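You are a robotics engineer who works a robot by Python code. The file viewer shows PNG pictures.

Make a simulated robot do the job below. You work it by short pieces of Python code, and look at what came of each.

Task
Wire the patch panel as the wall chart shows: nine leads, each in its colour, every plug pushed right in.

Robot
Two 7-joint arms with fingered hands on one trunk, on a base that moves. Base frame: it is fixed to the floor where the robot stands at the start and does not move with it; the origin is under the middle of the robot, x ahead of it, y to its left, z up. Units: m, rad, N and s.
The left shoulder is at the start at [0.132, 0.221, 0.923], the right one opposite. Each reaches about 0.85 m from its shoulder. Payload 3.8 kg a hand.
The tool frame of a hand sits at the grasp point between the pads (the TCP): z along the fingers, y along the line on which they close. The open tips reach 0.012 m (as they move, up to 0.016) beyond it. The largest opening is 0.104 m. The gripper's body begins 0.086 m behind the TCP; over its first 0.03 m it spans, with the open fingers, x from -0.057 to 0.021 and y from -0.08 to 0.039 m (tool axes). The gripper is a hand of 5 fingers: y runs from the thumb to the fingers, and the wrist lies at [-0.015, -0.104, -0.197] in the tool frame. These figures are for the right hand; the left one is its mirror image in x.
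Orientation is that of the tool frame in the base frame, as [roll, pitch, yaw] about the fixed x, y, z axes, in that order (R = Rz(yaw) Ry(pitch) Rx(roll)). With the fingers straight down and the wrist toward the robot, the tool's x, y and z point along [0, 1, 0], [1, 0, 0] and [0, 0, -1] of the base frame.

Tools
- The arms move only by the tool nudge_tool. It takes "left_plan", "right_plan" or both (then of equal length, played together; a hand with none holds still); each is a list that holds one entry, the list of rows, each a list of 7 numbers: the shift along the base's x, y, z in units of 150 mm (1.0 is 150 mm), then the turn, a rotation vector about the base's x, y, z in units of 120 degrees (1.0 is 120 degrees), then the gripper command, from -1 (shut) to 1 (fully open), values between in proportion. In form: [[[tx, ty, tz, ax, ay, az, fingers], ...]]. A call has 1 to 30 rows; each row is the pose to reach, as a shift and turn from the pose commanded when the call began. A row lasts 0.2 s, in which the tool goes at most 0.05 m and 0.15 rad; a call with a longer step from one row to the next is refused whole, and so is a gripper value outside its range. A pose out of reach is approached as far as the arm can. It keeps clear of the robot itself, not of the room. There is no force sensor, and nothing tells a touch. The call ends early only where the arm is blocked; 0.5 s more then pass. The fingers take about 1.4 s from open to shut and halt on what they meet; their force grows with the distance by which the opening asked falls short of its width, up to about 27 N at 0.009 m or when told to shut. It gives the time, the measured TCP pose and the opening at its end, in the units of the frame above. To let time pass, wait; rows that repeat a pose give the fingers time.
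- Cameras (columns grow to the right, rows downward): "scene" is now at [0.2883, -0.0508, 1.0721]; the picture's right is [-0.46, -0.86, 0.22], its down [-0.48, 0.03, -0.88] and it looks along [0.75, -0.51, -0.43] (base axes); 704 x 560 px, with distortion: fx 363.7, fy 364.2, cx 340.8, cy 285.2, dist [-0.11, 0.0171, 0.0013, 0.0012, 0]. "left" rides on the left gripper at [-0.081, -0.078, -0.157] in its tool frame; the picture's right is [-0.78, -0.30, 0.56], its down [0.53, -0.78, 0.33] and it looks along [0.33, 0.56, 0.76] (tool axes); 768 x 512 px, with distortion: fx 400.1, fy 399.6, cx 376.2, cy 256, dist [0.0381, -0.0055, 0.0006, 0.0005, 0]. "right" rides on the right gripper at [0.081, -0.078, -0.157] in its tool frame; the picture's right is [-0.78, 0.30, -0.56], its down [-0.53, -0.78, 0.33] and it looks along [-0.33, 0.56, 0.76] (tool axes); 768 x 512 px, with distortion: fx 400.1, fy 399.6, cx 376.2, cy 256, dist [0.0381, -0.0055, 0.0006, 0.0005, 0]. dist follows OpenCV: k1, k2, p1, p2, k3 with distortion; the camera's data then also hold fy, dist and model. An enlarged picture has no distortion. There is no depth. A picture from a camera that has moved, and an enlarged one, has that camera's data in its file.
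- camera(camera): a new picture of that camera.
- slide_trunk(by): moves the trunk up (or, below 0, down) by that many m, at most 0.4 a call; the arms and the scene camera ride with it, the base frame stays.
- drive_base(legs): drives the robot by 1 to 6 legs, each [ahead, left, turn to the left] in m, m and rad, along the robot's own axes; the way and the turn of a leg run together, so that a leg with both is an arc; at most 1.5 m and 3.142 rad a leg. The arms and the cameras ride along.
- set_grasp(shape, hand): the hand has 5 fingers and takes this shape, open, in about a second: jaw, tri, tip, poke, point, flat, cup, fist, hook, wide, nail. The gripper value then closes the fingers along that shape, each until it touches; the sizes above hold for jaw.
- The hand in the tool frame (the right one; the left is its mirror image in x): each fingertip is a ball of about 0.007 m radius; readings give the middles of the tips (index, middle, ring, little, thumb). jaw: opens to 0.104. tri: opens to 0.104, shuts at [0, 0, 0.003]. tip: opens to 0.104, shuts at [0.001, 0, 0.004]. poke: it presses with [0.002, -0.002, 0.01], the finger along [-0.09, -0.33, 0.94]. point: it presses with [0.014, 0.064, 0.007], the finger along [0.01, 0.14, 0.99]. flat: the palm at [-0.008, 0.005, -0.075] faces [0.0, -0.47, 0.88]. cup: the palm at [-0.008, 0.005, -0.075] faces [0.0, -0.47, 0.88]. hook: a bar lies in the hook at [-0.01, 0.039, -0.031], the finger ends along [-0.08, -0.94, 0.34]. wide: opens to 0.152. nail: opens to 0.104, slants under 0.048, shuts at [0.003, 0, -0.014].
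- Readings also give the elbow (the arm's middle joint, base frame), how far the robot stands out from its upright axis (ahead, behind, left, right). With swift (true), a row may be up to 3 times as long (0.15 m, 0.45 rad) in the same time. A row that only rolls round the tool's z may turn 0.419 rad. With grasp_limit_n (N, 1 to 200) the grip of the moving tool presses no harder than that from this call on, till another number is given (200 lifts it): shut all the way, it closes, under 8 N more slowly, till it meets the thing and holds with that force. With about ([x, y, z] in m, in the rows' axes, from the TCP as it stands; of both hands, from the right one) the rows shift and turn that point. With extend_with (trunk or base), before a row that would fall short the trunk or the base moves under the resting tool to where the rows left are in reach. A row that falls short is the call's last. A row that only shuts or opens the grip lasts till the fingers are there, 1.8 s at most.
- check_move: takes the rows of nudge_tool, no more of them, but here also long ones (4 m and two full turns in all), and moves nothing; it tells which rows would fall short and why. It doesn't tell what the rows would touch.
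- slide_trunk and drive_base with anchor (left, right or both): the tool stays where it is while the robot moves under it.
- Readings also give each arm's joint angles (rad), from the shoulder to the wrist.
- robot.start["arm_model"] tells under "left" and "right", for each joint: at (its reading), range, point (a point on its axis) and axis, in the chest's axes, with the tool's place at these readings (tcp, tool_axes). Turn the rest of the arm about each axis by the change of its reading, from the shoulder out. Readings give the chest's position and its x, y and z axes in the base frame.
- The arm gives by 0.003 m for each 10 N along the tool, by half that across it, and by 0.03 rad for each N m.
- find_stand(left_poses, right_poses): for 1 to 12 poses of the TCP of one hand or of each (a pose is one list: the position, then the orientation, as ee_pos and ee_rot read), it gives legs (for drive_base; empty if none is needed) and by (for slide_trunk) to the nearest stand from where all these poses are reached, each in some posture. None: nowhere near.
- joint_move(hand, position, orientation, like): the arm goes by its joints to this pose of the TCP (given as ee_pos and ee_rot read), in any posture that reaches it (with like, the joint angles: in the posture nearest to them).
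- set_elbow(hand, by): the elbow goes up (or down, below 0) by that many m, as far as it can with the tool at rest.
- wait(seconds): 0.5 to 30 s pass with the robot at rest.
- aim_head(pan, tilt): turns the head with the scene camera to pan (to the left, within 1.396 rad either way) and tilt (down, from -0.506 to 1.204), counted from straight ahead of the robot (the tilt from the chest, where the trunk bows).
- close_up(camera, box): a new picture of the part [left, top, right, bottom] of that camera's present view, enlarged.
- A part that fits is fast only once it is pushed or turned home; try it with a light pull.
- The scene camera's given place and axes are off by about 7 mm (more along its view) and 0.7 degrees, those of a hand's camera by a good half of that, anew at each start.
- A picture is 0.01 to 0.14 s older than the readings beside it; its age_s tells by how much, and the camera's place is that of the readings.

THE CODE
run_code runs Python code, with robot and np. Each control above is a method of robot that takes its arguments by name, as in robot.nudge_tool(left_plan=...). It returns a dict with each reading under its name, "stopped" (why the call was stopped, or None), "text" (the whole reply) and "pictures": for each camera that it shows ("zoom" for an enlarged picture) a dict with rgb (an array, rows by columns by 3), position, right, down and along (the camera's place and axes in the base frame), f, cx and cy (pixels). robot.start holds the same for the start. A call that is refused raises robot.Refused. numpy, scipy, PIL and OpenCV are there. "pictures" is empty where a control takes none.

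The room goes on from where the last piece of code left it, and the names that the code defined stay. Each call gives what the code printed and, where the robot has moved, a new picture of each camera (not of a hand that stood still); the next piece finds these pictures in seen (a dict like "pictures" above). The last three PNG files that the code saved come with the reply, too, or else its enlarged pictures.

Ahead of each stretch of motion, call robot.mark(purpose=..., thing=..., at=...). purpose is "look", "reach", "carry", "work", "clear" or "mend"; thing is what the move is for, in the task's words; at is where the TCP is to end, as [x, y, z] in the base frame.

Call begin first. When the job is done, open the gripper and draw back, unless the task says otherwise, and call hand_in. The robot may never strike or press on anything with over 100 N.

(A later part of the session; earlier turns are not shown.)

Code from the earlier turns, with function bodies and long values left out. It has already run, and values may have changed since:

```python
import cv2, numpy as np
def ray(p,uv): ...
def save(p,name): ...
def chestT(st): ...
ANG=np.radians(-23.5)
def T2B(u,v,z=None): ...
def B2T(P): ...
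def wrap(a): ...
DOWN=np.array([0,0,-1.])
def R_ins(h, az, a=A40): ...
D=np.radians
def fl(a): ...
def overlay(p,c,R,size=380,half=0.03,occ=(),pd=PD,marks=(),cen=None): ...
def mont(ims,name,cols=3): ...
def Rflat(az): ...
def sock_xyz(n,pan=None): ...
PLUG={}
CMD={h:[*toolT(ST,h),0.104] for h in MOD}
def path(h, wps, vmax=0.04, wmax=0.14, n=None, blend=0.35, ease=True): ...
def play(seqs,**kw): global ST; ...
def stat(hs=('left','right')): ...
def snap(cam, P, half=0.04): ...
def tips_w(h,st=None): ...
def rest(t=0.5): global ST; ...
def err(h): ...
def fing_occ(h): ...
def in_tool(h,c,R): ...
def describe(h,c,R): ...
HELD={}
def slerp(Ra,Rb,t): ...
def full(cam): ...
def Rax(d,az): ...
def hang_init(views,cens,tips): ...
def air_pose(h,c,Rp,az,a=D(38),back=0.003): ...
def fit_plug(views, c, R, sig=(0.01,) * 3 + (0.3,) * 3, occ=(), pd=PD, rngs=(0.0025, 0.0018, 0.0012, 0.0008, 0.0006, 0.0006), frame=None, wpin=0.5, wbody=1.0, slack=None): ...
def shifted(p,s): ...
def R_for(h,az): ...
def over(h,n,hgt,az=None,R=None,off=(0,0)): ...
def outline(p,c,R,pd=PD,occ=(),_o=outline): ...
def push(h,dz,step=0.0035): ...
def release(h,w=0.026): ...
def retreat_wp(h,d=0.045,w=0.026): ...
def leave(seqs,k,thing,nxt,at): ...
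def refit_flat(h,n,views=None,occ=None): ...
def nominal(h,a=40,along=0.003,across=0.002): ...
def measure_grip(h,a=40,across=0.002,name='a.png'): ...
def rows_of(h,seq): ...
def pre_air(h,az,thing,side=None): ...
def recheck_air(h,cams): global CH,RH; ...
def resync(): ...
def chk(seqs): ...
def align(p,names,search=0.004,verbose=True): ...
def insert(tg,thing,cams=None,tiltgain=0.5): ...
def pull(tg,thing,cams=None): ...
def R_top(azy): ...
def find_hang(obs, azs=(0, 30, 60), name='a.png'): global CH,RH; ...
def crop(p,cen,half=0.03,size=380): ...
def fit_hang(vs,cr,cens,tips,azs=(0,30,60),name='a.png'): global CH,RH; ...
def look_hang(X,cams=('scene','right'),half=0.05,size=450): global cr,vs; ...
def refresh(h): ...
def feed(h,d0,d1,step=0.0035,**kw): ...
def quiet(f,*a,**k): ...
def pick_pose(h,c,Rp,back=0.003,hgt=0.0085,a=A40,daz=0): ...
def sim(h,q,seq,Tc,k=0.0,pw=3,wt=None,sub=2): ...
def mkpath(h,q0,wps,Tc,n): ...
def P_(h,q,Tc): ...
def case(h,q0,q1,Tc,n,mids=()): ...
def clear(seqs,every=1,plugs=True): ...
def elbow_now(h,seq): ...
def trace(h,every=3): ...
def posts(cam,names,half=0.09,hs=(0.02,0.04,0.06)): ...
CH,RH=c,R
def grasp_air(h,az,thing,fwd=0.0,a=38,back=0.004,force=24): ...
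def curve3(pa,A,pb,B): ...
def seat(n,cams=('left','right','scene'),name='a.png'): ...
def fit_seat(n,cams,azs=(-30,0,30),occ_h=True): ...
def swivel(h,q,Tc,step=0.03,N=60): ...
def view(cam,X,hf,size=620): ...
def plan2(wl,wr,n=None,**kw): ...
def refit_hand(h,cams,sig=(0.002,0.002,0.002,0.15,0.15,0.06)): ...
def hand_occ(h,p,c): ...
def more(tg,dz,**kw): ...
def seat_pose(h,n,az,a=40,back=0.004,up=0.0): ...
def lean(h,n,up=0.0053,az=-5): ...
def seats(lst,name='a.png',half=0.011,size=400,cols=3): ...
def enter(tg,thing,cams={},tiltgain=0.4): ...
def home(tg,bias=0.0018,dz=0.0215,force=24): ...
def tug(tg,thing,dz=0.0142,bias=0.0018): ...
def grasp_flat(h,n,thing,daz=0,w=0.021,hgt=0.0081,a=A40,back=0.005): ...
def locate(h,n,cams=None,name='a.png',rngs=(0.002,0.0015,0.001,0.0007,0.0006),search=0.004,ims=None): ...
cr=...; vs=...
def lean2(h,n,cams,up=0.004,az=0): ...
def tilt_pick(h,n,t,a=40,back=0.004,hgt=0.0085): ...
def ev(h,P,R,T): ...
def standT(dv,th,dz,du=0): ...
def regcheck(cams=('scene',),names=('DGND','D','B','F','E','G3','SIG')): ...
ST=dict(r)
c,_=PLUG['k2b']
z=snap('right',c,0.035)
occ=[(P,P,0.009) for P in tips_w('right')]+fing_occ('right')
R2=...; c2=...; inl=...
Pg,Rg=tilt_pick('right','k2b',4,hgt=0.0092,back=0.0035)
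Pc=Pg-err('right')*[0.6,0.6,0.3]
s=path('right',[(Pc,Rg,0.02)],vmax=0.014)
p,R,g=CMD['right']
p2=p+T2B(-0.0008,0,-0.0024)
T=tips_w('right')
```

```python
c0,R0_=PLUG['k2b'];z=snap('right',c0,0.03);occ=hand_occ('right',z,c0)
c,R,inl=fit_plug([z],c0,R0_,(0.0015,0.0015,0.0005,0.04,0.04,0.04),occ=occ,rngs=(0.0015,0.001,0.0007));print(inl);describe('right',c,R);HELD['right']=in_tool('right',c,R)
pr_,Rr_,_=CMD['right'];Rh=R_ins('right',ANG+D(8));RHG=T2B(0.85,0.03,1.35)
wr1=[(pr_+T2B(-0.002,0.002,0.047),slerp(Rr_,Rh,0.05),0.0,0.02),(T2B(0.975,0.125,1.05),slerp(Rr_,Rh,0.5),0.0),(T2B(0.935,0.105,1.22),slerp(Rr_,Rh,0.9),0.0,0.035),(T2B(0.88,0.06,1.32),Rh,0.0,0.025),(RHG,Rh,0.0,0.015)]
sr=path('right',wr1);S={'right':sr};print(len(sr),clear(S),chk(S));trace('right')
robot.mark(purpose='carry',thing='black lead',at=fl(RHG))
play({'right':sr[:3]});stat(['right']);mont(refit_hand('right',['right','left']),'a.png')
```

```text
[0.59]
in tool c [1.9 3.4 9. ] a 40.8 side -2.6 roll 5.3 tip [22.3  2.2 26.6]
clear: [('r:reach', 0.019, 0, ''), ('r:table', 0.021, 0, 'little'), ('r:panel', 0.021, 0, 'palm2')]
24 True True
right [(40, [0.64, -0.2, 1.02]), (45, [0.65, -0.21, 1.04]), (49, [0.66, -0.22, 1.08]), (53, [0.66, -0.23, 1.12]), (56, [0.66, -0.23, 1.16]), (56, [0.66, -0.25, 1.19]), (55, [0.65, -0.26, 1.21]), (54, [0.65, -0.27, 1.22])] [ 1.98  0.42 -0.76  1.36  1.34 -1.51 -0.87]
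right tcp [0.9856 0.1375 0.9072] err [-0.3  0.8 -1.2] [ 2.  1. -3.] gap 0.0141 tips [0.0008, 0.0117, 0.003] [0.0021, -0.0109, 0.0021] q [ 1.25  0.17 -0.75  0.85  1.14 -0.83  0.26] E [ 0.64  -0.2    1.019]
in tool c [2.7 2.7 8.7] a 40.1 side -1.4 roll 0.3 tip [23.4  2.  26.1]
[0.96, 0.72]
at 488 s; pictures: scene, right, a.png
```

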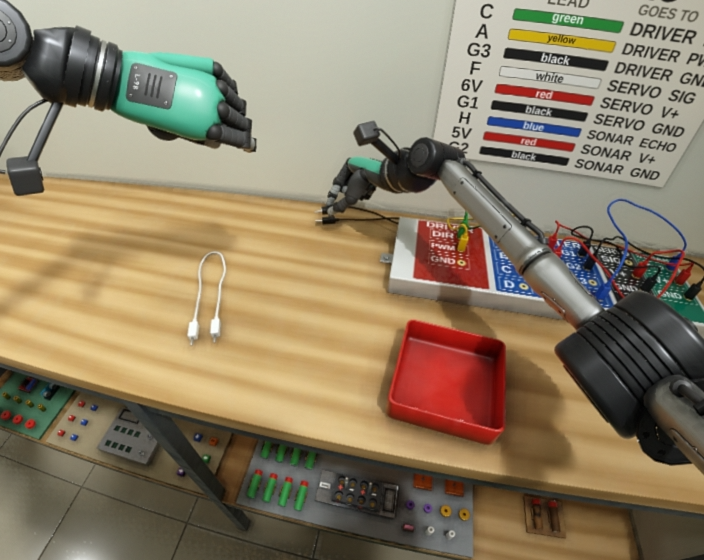

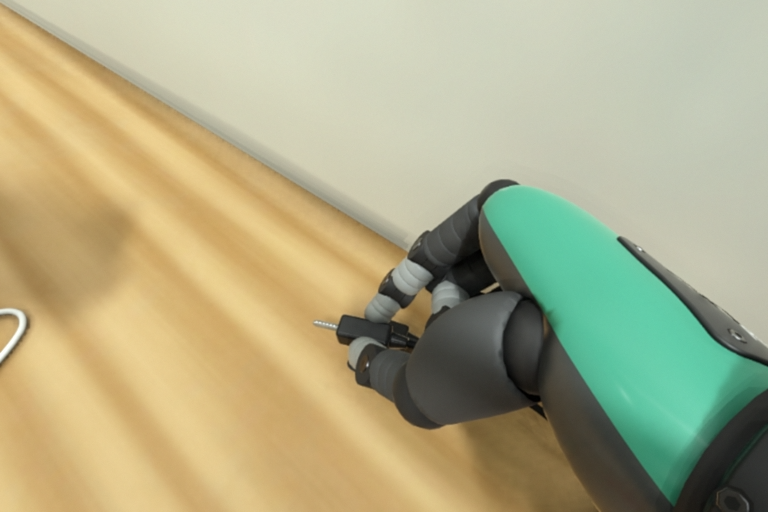

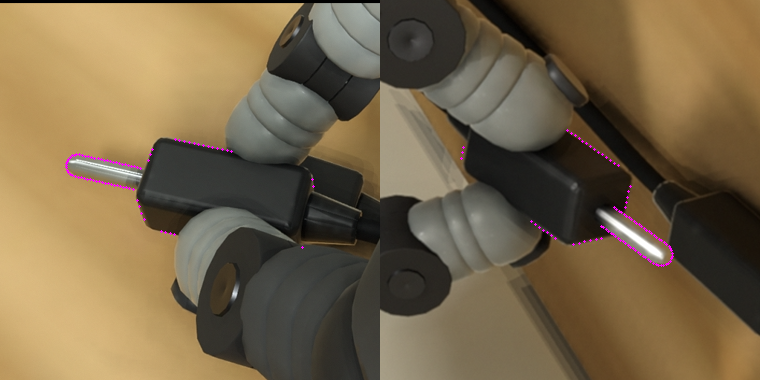

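```python
play({'right':sr[3:]});rest(4.5);stat()
```

```text
left tcp [0.8151 0.2203 1.0897] err [ 0.2  0.2 -0.3] [-4. -2.  2.] gap 0.0318 tips [-0.0008, 0.023, 0.0037] [0.0002, -0.0241, 0.003] q [ 1.56  1.02 -1.1   1.79  1.9  -0.93 -1.49] E [0.402 0.47  1.12 ]
right tcp [0.8495 0.0308 1.3501] err [-0.2  0.9  0.1] [5. 6. 2.] gap 0.0138 tips [0.0008, 0.0117, 0.003] [0.0032, -0.0097, 0.0023] q [ 1.96  0.41 -0.74  1.37  1.33 -1.52 -0.87] E [ 0.65  -0.269  1.224]
at 497 s; pictures: scene, right
```

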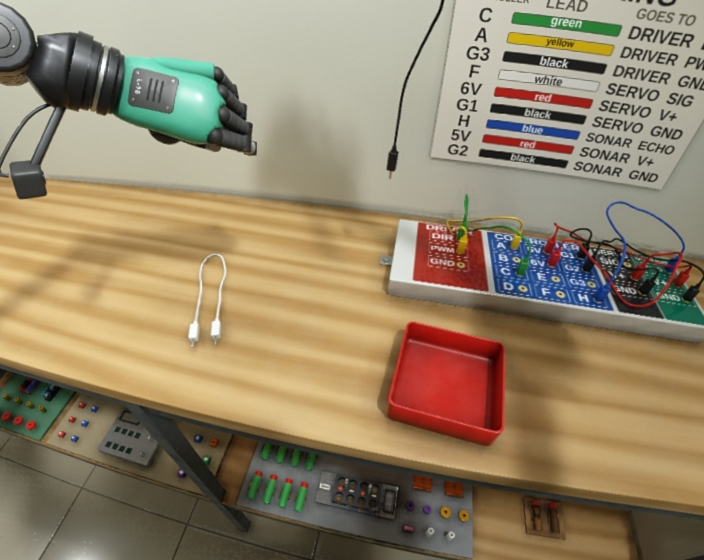

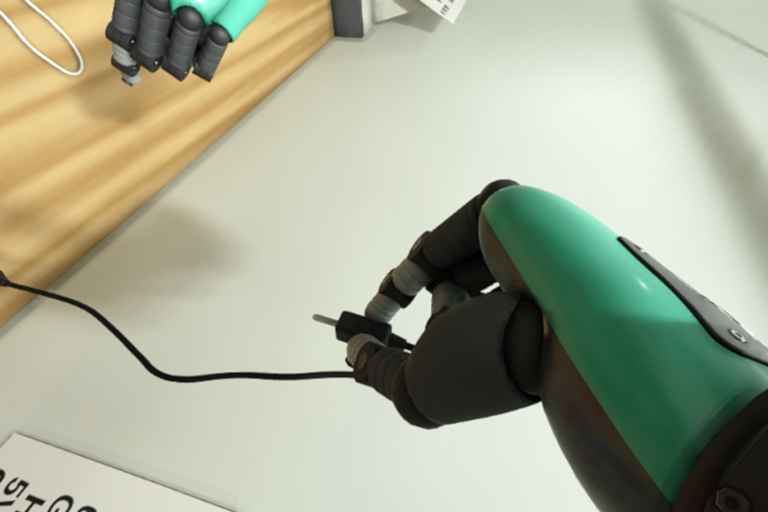

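```python
ps=full('scene');o,v=ray(ps,(392,161));X=o+v*((0.895-B2T(o)[0])/B2T(v)[0]);print(B2T(X))
look_hang(X,cams=('scene','left'),half=0.05,size=450)
```

```text
[0.895  0.0343 1.0528]
at 497 s; pictures: a.png
```

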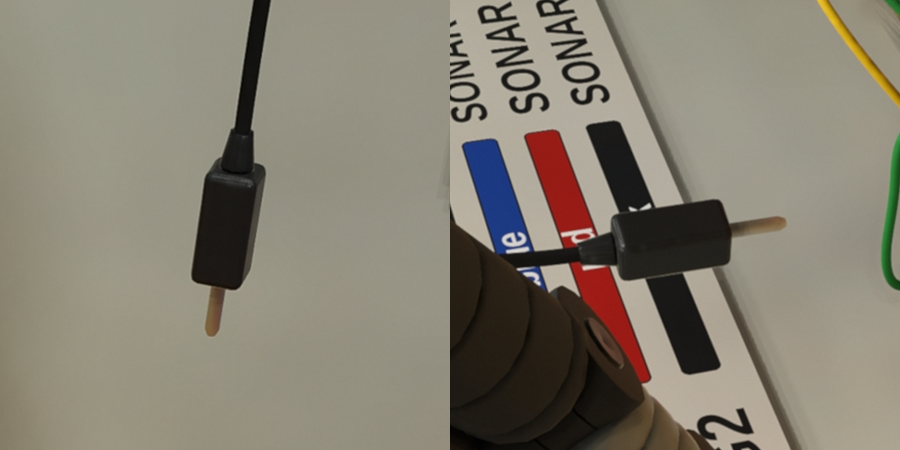

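```python
fit_hang(vs,cr,[(228,226),(222,240)],[(211,336),(336,221)],azs=(-30,0,30),name='b.png')
for az in (-30,-15,0):
    P,R,f=air_pose('left',CH,RH,ANG+D(az));print(az,np.degrees(np.arctan2(f[1],f[0])-ANG),ev('left',P,R,chestT(ST)))
```

```text
tri [0.8989 0.034  1.0522] [1.3 1.3 1.2 1.2]
hang [0.8993 0.0338 1.0526] axis [-0.0202  0.0397 -0.999 ] face az [(-7, 1.62), (-7, 1.62), (11, 1.58)] [0.98, 0.64]
-30 -6.73994633755224 (64, 0.78, 0.496)
-15 -6.73994633755224 (64, 0.78, 0.496)
0 -6.73994633755224 (64, 0.78, 0.496)
at 497 s; pictures: b.png
```

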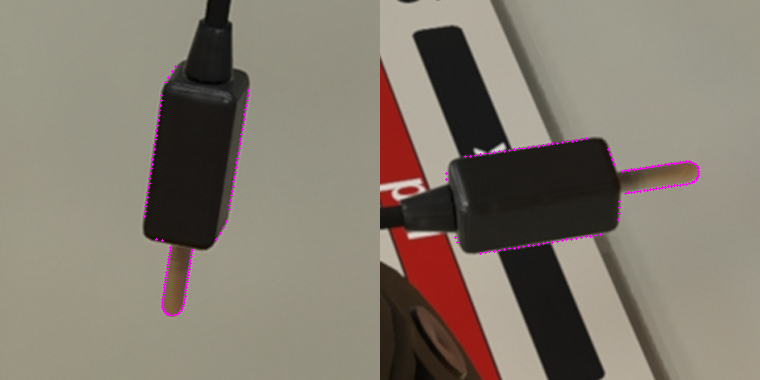

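```python
c_old=CH.copy();pre_air('left',-7,'black lead',side=0.04);recheck_air('left',['left','scene'])
```

```text
clear: []
left tcp [0.8623 0.0379 1.0592] err [-0.5  0.6 -0.9] [-4.  1.  0.] gap 0.0319 tips [-0.0008, 0.023, 0.0037] [0.0002, -0.0241, 0.003] q [ 1.66  0.55 -1.3   1.67  1.5  -0.8  -1.11] E [0.51  0.386 1.124]
moved [-2.1 -1.3 -1.9] axis [-0.0148  0.0984 -0.995 ] face -10 [0.6, 0.52]
at 500 s; pictures: scene, left, a.png
```

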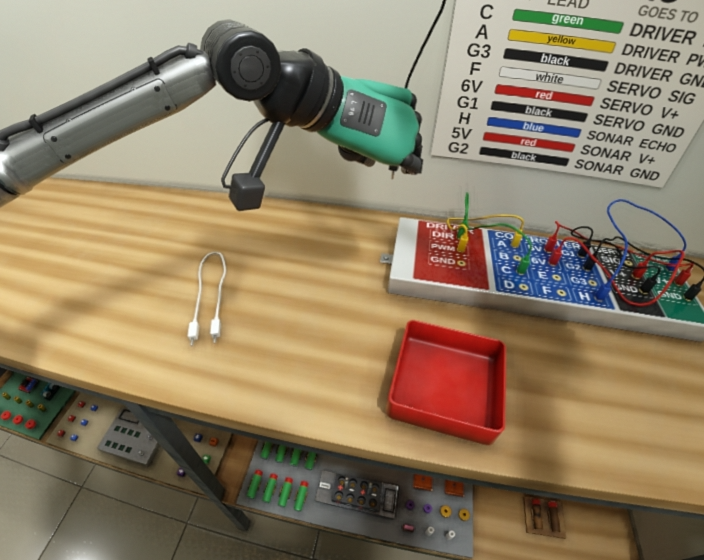

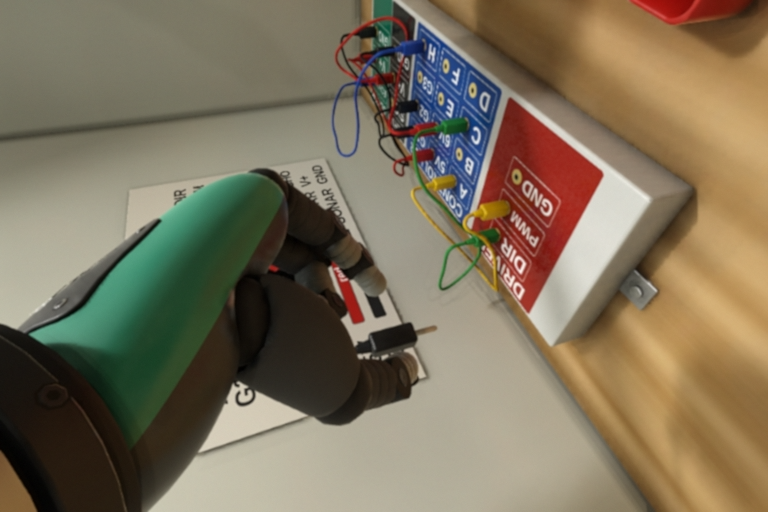

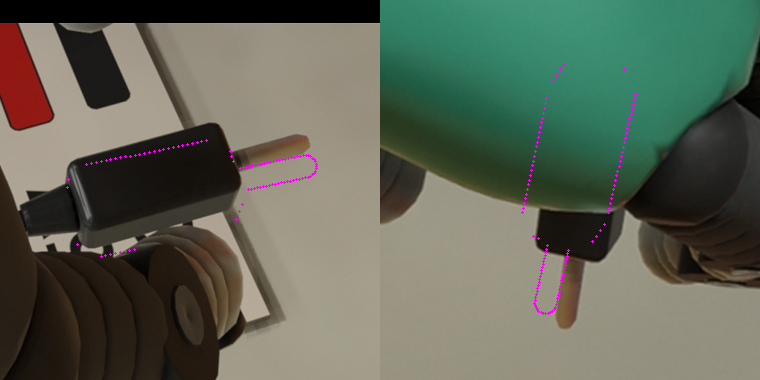

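```python
X=CH.copy();look_hang(X,cams=('left','scene'),half=0.035,size=450);a1=np.hstack([c['rgb'] for c in cr]);rest(0.7);look_hang(X,cams=('left','scene'),half=0.035,size=450);save(np.vstack([a1,np.hstack([c['rgb'] for c in cr])]),'a.png')
```

```text
at 500 s; pictures: scene, a.png
```

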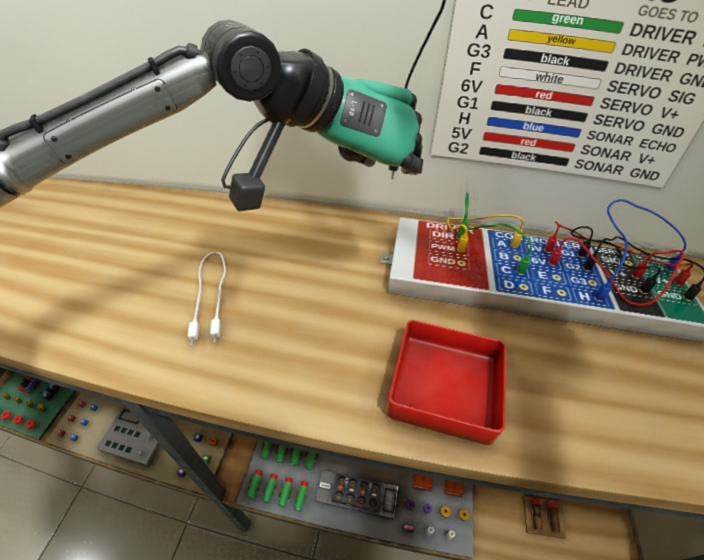

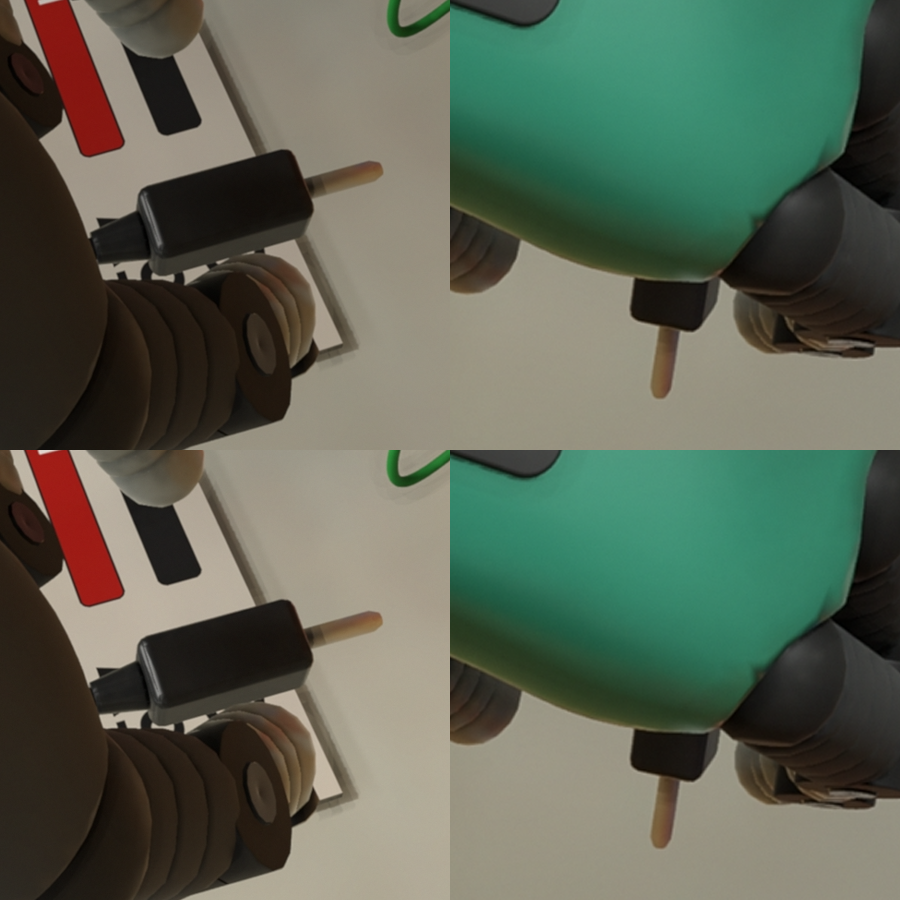

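```python
vs[1]['occ']=[(tips_w('left')[0]+CMD['left'][1]@[0,-0.02,-0.05],)*2+(0.001,)]
c,d=hang_init(cr,[(227,209),(229,262)],[(383,169),(211,399)]);vs[0]['occ']=hand_occ('left',vs[0],c)
CH,RH,inl=fit_plug(vs,c,Rax(d*0.5/np.linalg.norm(d)+0.5*DOWN,ANG+D(-7)),(0.002,0.002,0.002,0.08,0.08,0.15),wpin=0.9,slack=[0,0.001],rngs=(0.0015,0.001,0.0007,0.0006))
print(B2T(CH),B2T(RH[:,2]),inl,(np.degrees(np.arctan2(RH[1,0],RH[0,0])-ANG)+45)%90-45)
mont([overlay(shifted(v,fit_plug.shift.get(i,(0,0))),CH,RH) for i,v in enumerate(vs)],'b.png')
if inl[0]>0.8: grasp_air('left',-7,None,force=19,back=0.0035)
```

```text
tri [0.8928 0.0315 1.0488] [1.8 1.8 0.6 0.6]
[0.8966 0.0306 1.0505] [-0.0173  0.0281 -0.9995] [0.93, 0.7] -11.771260332097754
left tcp [0.8952 0.0297 1.0595] err [-0.5 -0.6  0.8] [ 4.  2. -5.] gap 0.0033 tips [-0.0009, 0.0089, 0.0034] [0.0, -0.0124, 0.0032] q [ 1.62  0.44 -1.24  1.45  1.67 -0.84 -1.4 ] E [0.531 0.358 1.113]
in tool c [-6.5 -1.5  7.7] a 37.9 side -4.3 roll -0.5 tip [-27.8  -3.5  24.2]
 inl [0.95] pinch [-0.4 -1.7  3.3] along 7.4 across -0.3
at 504 s; pictures: scene, left, b.png, a.png
```

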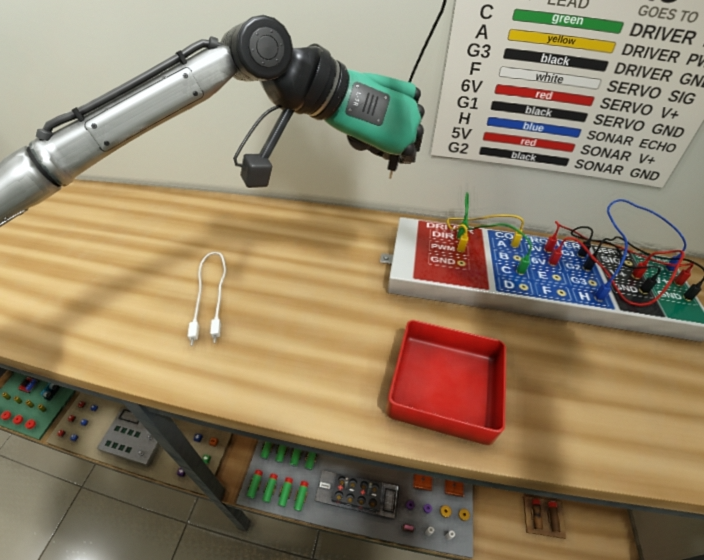

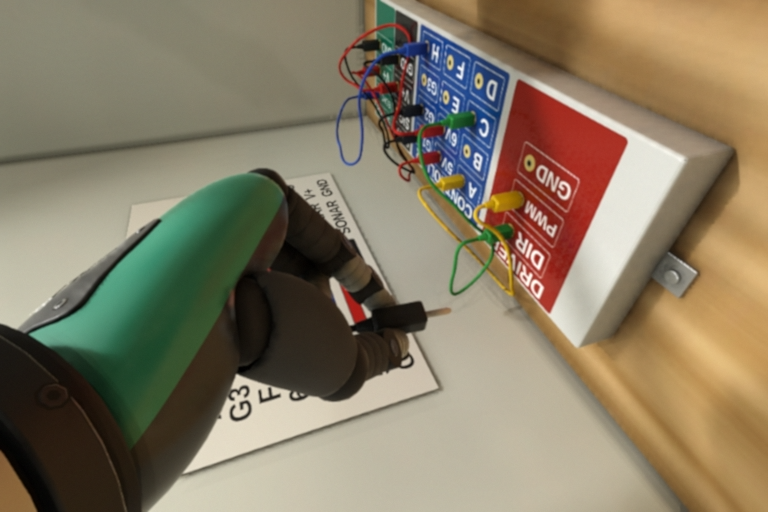

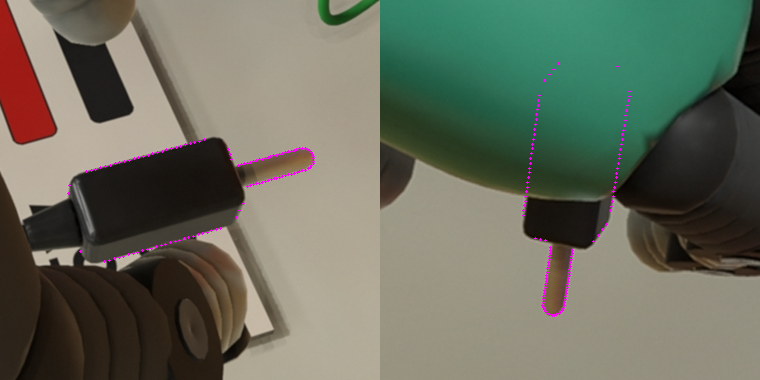

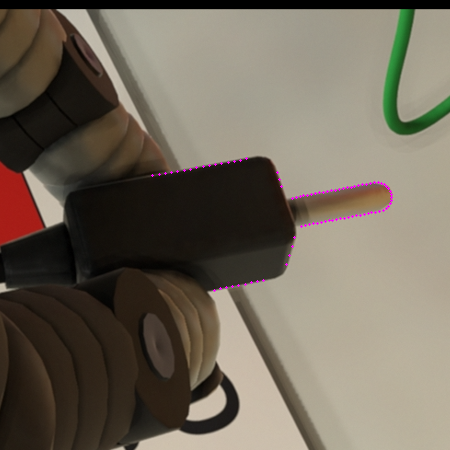

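```python
zL,imL=posts('left',['G3'],0.1,hs=(0.03,0.06,0.09));zS,imS=posts('scene',['G3'],0.1,hs=(0.03,0.06,0.09));save(imL,'a.png');save(imS,'c.png')
```

```text
at 504 s; pictures: a.png, c.png
```

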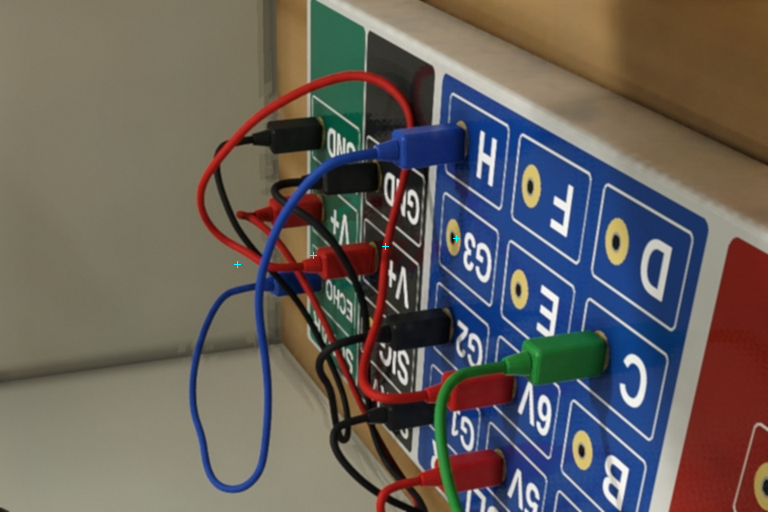

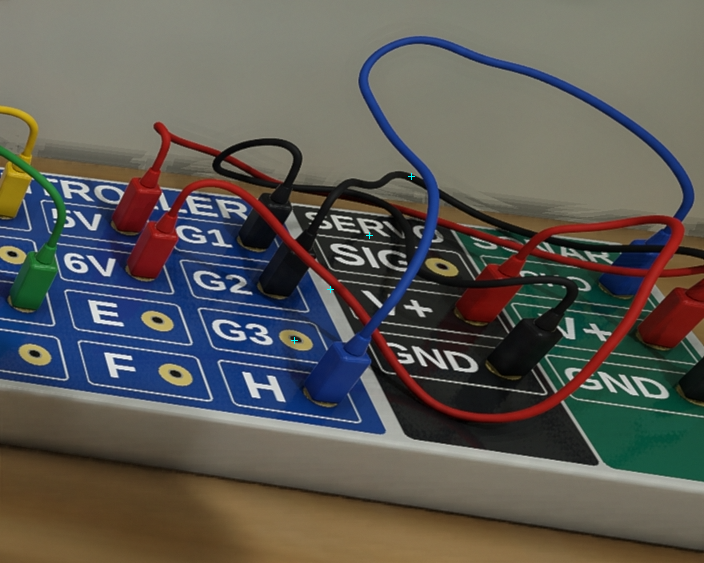

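```python
print('blue');_=curve3(zL,[(375,153),(340,160),(305,185),(280,220),(262,270),(262,340),(268,400),(258,470),(230,490),(200,440),(193,370),(210,315),(245,288)],zS,[(362,338),(390,305),(420,258),(434,210),(425,170),(400,145),(372,105),(365,70),(390,47),(430,42),(480,60),(540,75),(600,105),(660,145),(688,190),(680,220)])
print('red');_=curve3(zL,[(425,395),(385,398),(365,375),(373,330),(385,270),(392,220),(405,170),(410,120),(395,92),(355,76),(290,97),(235,140),(202,185),(215,228),(270,267)],zS,[(175,210),(190,190),(215,186),(250,203),(290,242),(335,290),(375,335),(405,385),(450,412),(500,420),(550,405),(600,360),(640,300),(678,240),(670,222),(620,225),(570,230),(535,240),(520,260)])
print(B2T(sock_xyz('G3')))
```

```text
blue
[ 0.872 -0.303  0.036] 0.1
[ 0.874 -0.305  0.049] 0.0
[ 0.883 -0.31   0.061] 0.2
[ 0.897 -0.316  0.069] 0.0
[ 0.917 -0.322  0.075] 0.0
[ 0.946 -0.325  0.074] 0.1
[ 0.973 -0.324  0.073] 0.1
[ 1.004 -0.323  0.079] 0.1
[ 1.021 -0.339  0.088] 0.0
[ 0.999 -0.349  0.098] 0.0
[ 0.991 -0.405  0.086] 0.1
[ 0.981 -0.444  0.066] 0.0
[ 0.976 -0.461  0.042] 0.1
red
[ 0.942 -0.245  0.036] 0.7
[ 0.943 -0.252  0.049] 0.0
[ 0.933 -0.251  0.058] 0.0
[ 0.929 -0.281  0.043] 0.1
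[ 0.915 -0.302  0.031] 0.1
[ 0.901 -0.315  0.023] 0.1
[ 0.887 -0.329  0.012] 0.1
[ 0.88  -0.37  -0.006] 0.0
[ 0.866 -0.359  0.006] 0.0
[ 0.863 -0.374  0.018] 0.1
[ 0.871 -0.385  0.042] 0.2
[ 0.888 -0.394  0.064] 0.0
[ 0.908 -0.406  0.076] 0.0
[ 0.931 -0.417  0.068] 0.0
[ 0.943 -0.395  0.049] 0.0
[ 0.9067 -0.303   0.8849]
at 504 s; pictures: none, as the robot has not moved
```

```python
Rr2=R_ins('right',ANG,D(38))
wl=[(T2B(0.915,-0.04,1.02),R_for('left',-7),0.0,0.012),over('left','DGND',0.03,-7,off=(0.0,0.002))+(0.012,)]
wr=[(T2B(0.855,-0.10,1.25),slerp(CMD['right'][1],Rr2,0.4),0.0),(T2B(0.875,-0.235,1.12),slerp(CMD['right'][1],Rr2,0.8),0.0),(T2B(0.895,-0.283,1.02),Rr2,0.0,0.025)]
S=plan2(wl,wr);trace('left');trace('right')
```

```text
clear: []
rows 16 span [0.29, 0.26, 0.24, 0.22, 0.21, 0.21, 0.21, 0.2] ok True
left [(74, [0.53, 0.36, 1.11]), (74, [0.54, 0.34, 1.1]), (74, [0.55, 0.32, 1.09]), (74, [0.55, 0.31, 1.08]), (74, [0.55, 0.3, 1.07]), (73, [0.55, 0.28, 1.06])] [ 1.45  0.17 -1.37  1.34  1.26 -0.54 -1.06]
right [(54, [0.65, -0.29, 1.21]), (53, [0.63, -0.37, 1.15]), (57, [0.57, -0.44, 1.11]), (72, [0.49, -0.5, 1.12]), (88, [0.45, -0.51, 1.15]), (94, [0.44, -0.51, 1.16])] [ 0.83  1.67 -0.67  1.9   2.13 -0.57 -1.69]
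at 504 s; pictures: scene
```

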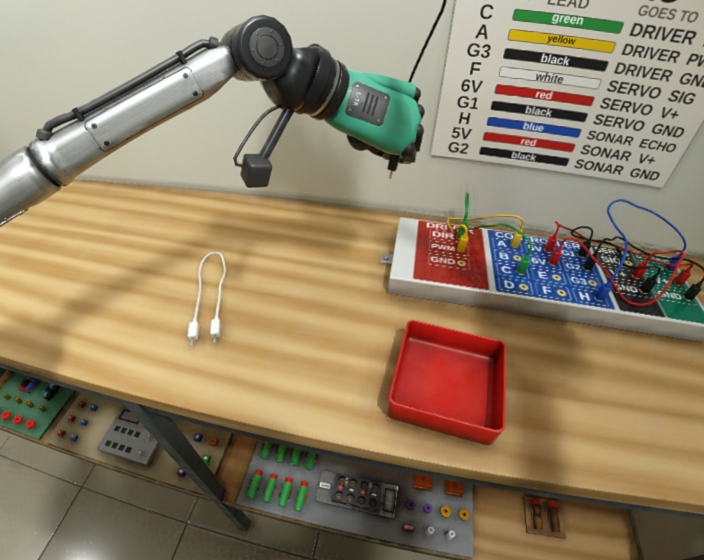

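```python
print(clear(S,1)); trace('right'); trace('left')
```

```text
clear: []
True
right [(54, [0.65, -0.29, 1.21]), (53, [0.63, -0.37, 1.15]), (57, [0.57, -0.44, 1.11]), (72, [0.49, -0.5, 1.12]), (88, [0.45, -0.51, 1.15]), (94, [0.44, -0.51, 1.16])] [ 0.83  1.67 -0.67  1.9   2.13 -0.57 -1.69]
left [(74, [0.53, 0.36, 1.11]), (74, [0.54, 0.34, 1.1]), (74, [0.55, 0.32, 1.09]), (74, [0.55, 0.31, 1.08]), (74, [0.55, 0.3, 1.07]), (73, [0.55, 0.28, 1.06])] [ 1.45  0.17 -1.37  1.34  1.26 -0.54 -1.06]
at 504 s; pictures: none, as the robot has not moved
```

```python
from PIL import Image
for c in ('scene','left','right'):
    p=robot.camera(camera=c)['pictures'][c]
    Image.fromarray(p['rgb']).save(c+'.png')
stat()
```

```text
left tcp [0.8952 0.0297 1.0595] err [-0.5 -0.6  0.8] [ 4.  2. -5.] gap 0.0033 tips [-0.0009, 0.0089, 0.0034] [0.0, -0.0124, 0.0032] q [ 1.62  0.44 -1.24  1.45  1.67 -0.84 -1.4 ] E [0.531 0.358 1.113]
right tcp [0.8495 0.0308 1.3501] err [-0.2  0.9  0.1] [5. 6. 2.] gap 0.0137 tips [0.0008, 0.0117, 0.003] [0.0025, -0.009, 0.0023] q [ 1.98  0.43 -0.77  1.37  1.36 -1.5  -0.86] E [ 0.647 -0.271  1.227]
at 504 s; pictures: scene.png, left.png, right.png
```

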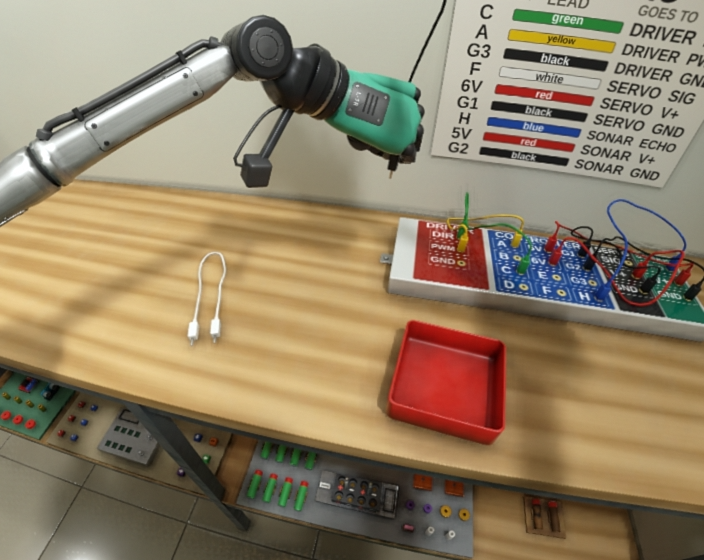

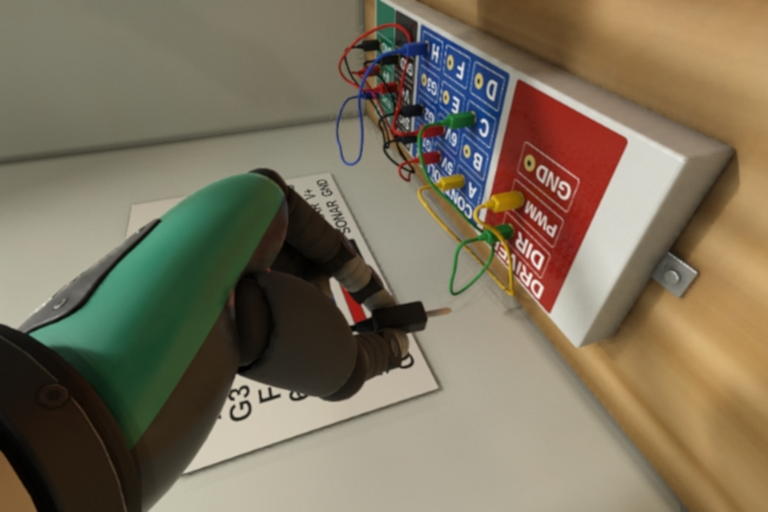

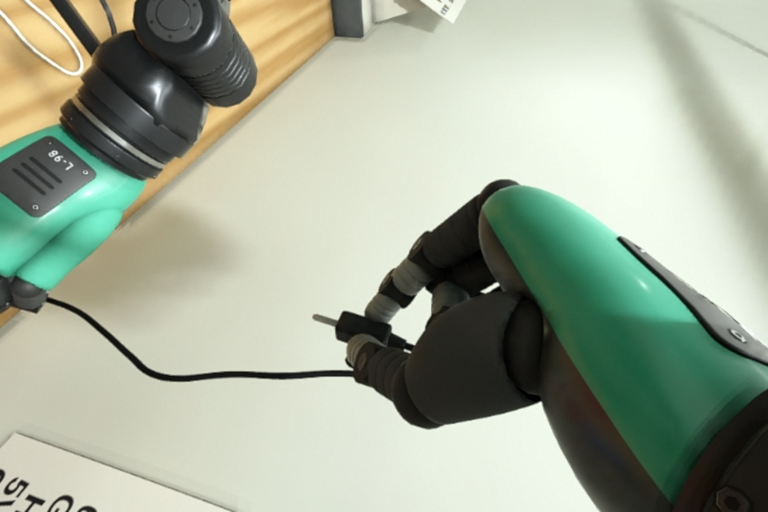

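```python
robot.mark(purpose='carry',thing='black lead to G3 and DRIVER GND',at=fl(S['left'][-1][0]))
play(S);stat()
ims=refit_hand('right',['right','scene','left'])+refit_hand('left',['left','scene'])
mont(ims,'a.png')
```

```text
left tcp [ 0.9048 -0.0917  0.9507] err [ 0.2 -0.4 -1.1] [ 2. -1. -7.] gap 0.0034 tips [-0.0009, 0.0089, 0.0034] [0.0006, -0.0118, 0.0026] q [ 1.49  0.17 -1.43  1.34  1.3  -0.51 -1.05] E [0.554 0.286 1.071]
right tcp [ 0.8947 -0.2833  1.0208] err [-0.4 -0.2  0.8] [ 0. -3. -3.] gap 0.0126 tips [0.0011, 0.0126, 0.0038] [0.0025, -0.009, 0.0023] q [ 0.76  1.69 -0.61  1.9   2.15 -0.55 -1.7 ] E [ 0.441 -0.513  1.161]
in tool c [ 3.3  2.9 10.2] a 36.0 side 0.2 roll 5.4 tip [25.1  3.  26.1]
[0.94, 0.85, 0.93]
in tool c [-6.1 -1.9  8. ] a 38.1 side -4.5 roll -1.1 tip [-27.3  -4.1  24.6]
[0.75, 0.81]
at 507 s; pictures: scene, right, left, a.png
```

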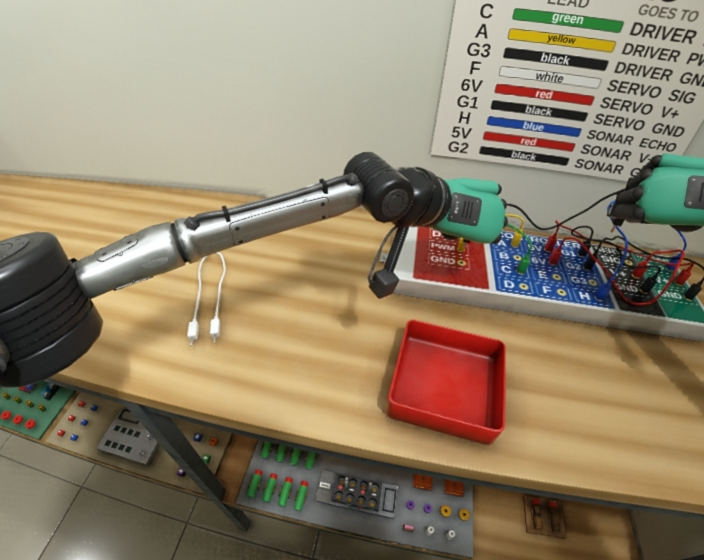

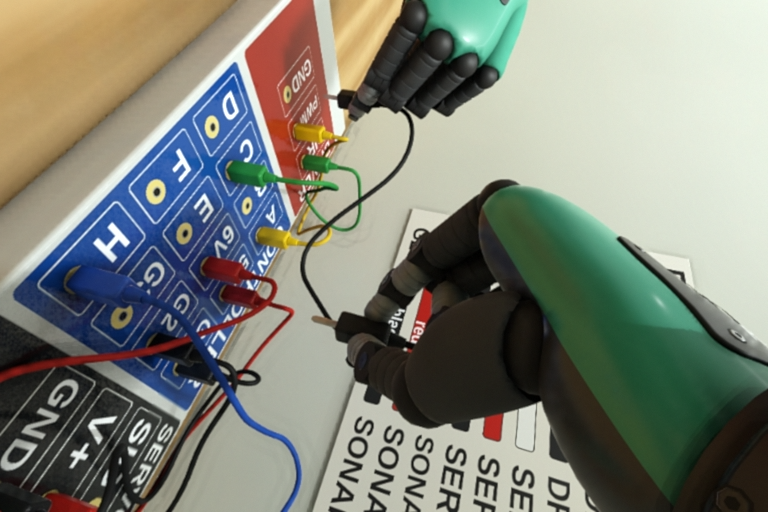

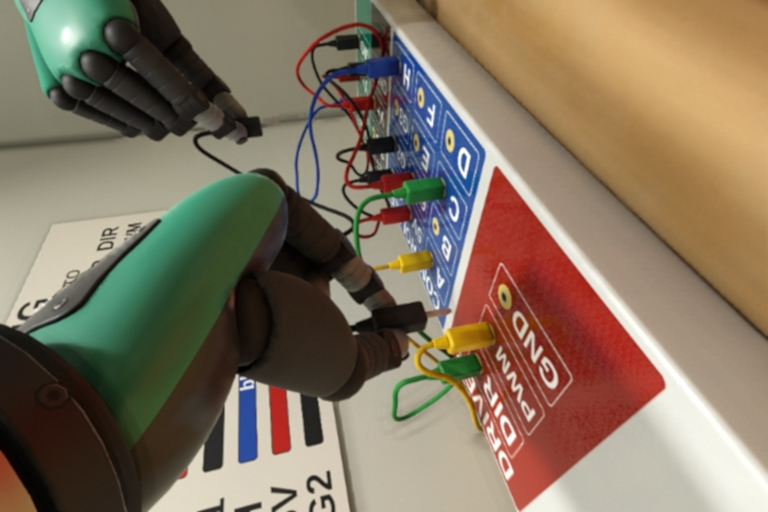

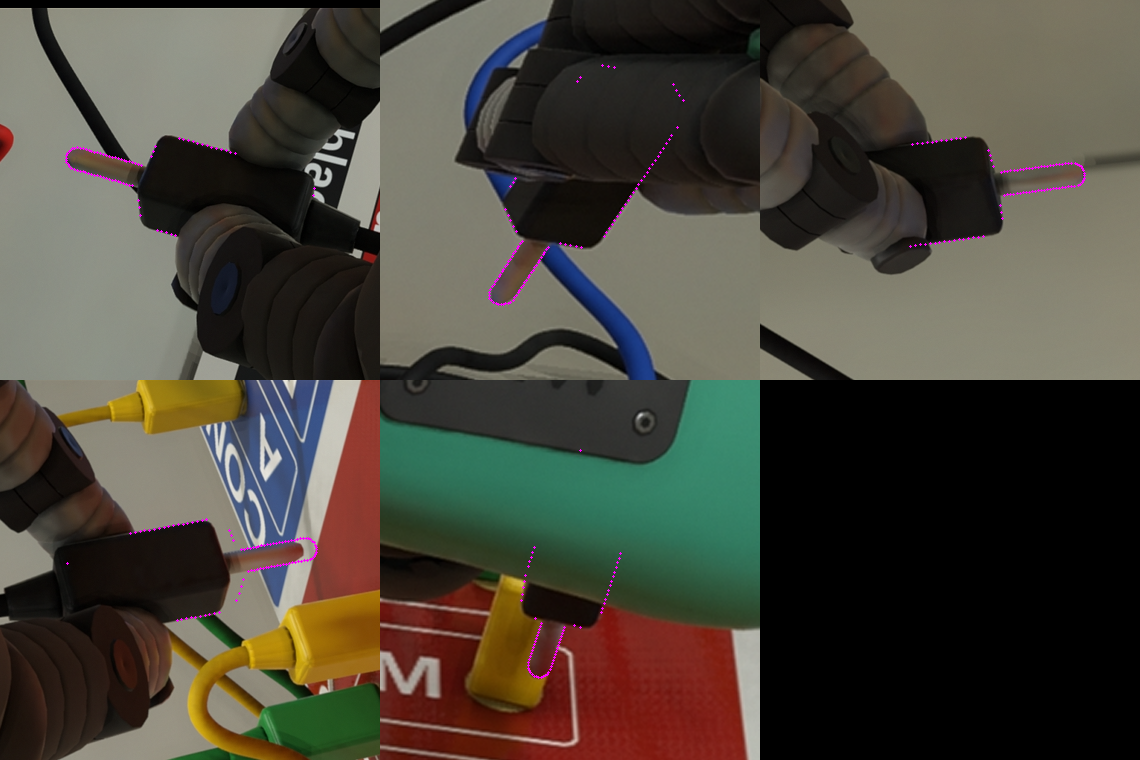

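```python
ims=refit_hand('left',['left','right']);
wl=[over('left','DGND',0.006,-7)+(0.012,)]
wr=[over('right','G3',0.045,0,off=(-0.006,0.018))+(0.022,),over('right','G3',0.010,0,off=(-0.004,0.013))+(0.012,)]
S=plan2(wl,wr);trace('right',2);trace('left',2)
print(B2T(sock_xyz('G3')),B2T(wr[-1][0]))
z1,i1=posts('right',['G3'],0.06);z2,i2=posts('scene',['G3'],0.06);z3,i3=posts('left',['G3'],0.06)
mont(ims,'b.png')
Image.fromarray(i1).save('r.png');Image.fromarray(i2).save('s.png')
```

```text
in tool c [-4.3 -1.9  6.4] a 37.5 side -4.7 roll -1.0 tip [-25.7  -4.1  22.8]
[0.94, 0.91]
clear: [('r:p:H', 0.012, 6, 'th1')]
rows 7 span [0.2, 0.2, 0.2, 0.2] ok True
right [(96, [0.44, -0.51, 1.16]), (99, [0.44, -0.51, 1.16]), (100, [0.45, -0.51, 1.15]), (101, [0.45, -0.51, 1.14])] [ 0.76  1.65 -0.86  1.87  2.37 -0.35 -2.08]
left [(77, [0.55, 0.29, 1.07]), (76, [0.55, 0.28, 1.06]), (76, [0.55, 0.28, 1.06]), (75, [0.55, 0.28, 1.05])] [ 1.43  0.16 -1.43  1.32  1.25 -0.46 -1.06]
[ 0.9067 -0.303   0.8849] [ 0.8963 -0.2928  0.9306]
at 507 s; pictures: scene, b.png, r.png, s.png
```

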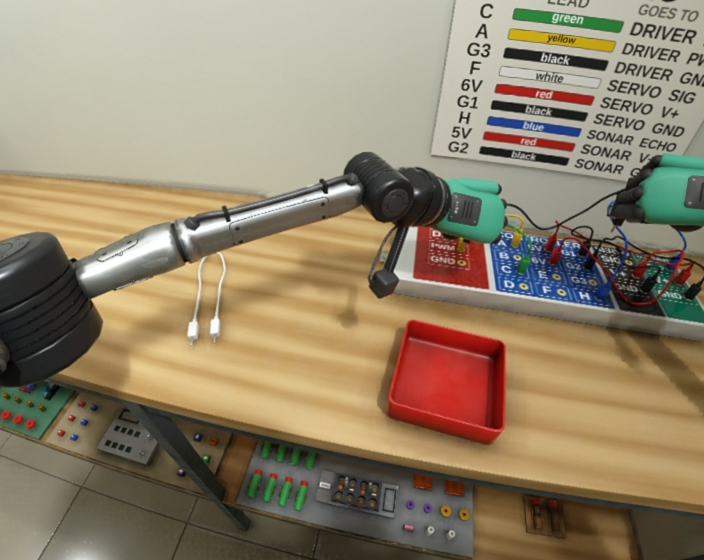

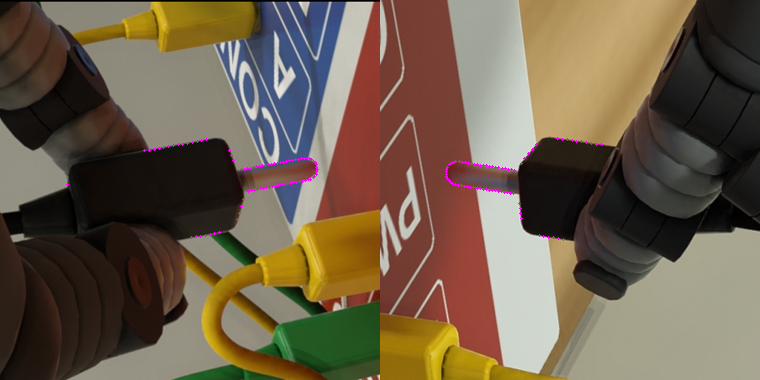

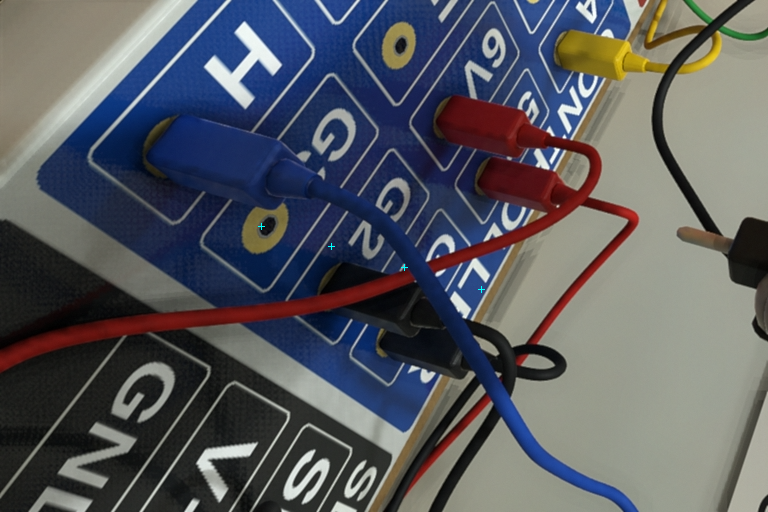

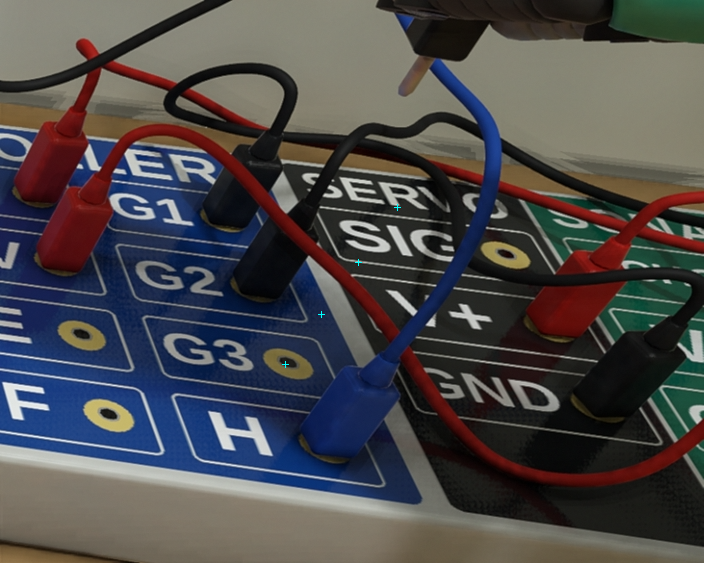

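```python
robot.mark(purpose='carry',thing='black lead to G3 and DRIVER GND',at=fl(S['right'][-1][0]))
play(S);stat()
ims=[]
quiet(locate,'left','DGND',cams=('left','right','scene'),ims=ims)
ims+=refit_hand('right',['right','left','scene'])
mont(ims,'a.png')
seats([('right','G3'),('scene','G3'),('left','G3')],'b.png',half=0.05,size=500)
```

```text
left tcp [ 0.904  -0.0939  0.9257] err [-0.  -0.   0.3] [ 4.  1. -6.] gap 0.0034 tips [-0.0009, 0.0089, 0.0034] [0.0006, -0.0118, 0.0026] q [ 1.44  0.16 -1.44  1.31  1.28 -0.46 -1.08] E [0.552 0.283 1.056]
right tcp [ 0.8954 -0.2926  0.9299] err [-0.7  0.5 -0.7] [4. 0. 0.] gap 0.0124 tips [0.001, 0.0119, 0.0035] [-0.0009, -0.0103, 0.0021] q [ 0.75  1.65 -0.85  1.87  2.37 -0.35 -2.08] E [ 0.448 -0.513  1.147]
left DGND tip-socket mm [-1.42 -0.39  4.05] tilt deg [-0.3  0. ] inl [0.97, 0.9, 0.67] moved [-1.3 -0.4 -2.3]
in tool c [ 3.7  0.5 12.5] a 32.3 side 2.2 roll 2.9 tip [26.5  1.6 26.9]
[0.42, 0.67, 0.64]
at 509 s; pictures: scene, right, left, a.png, b.png
```

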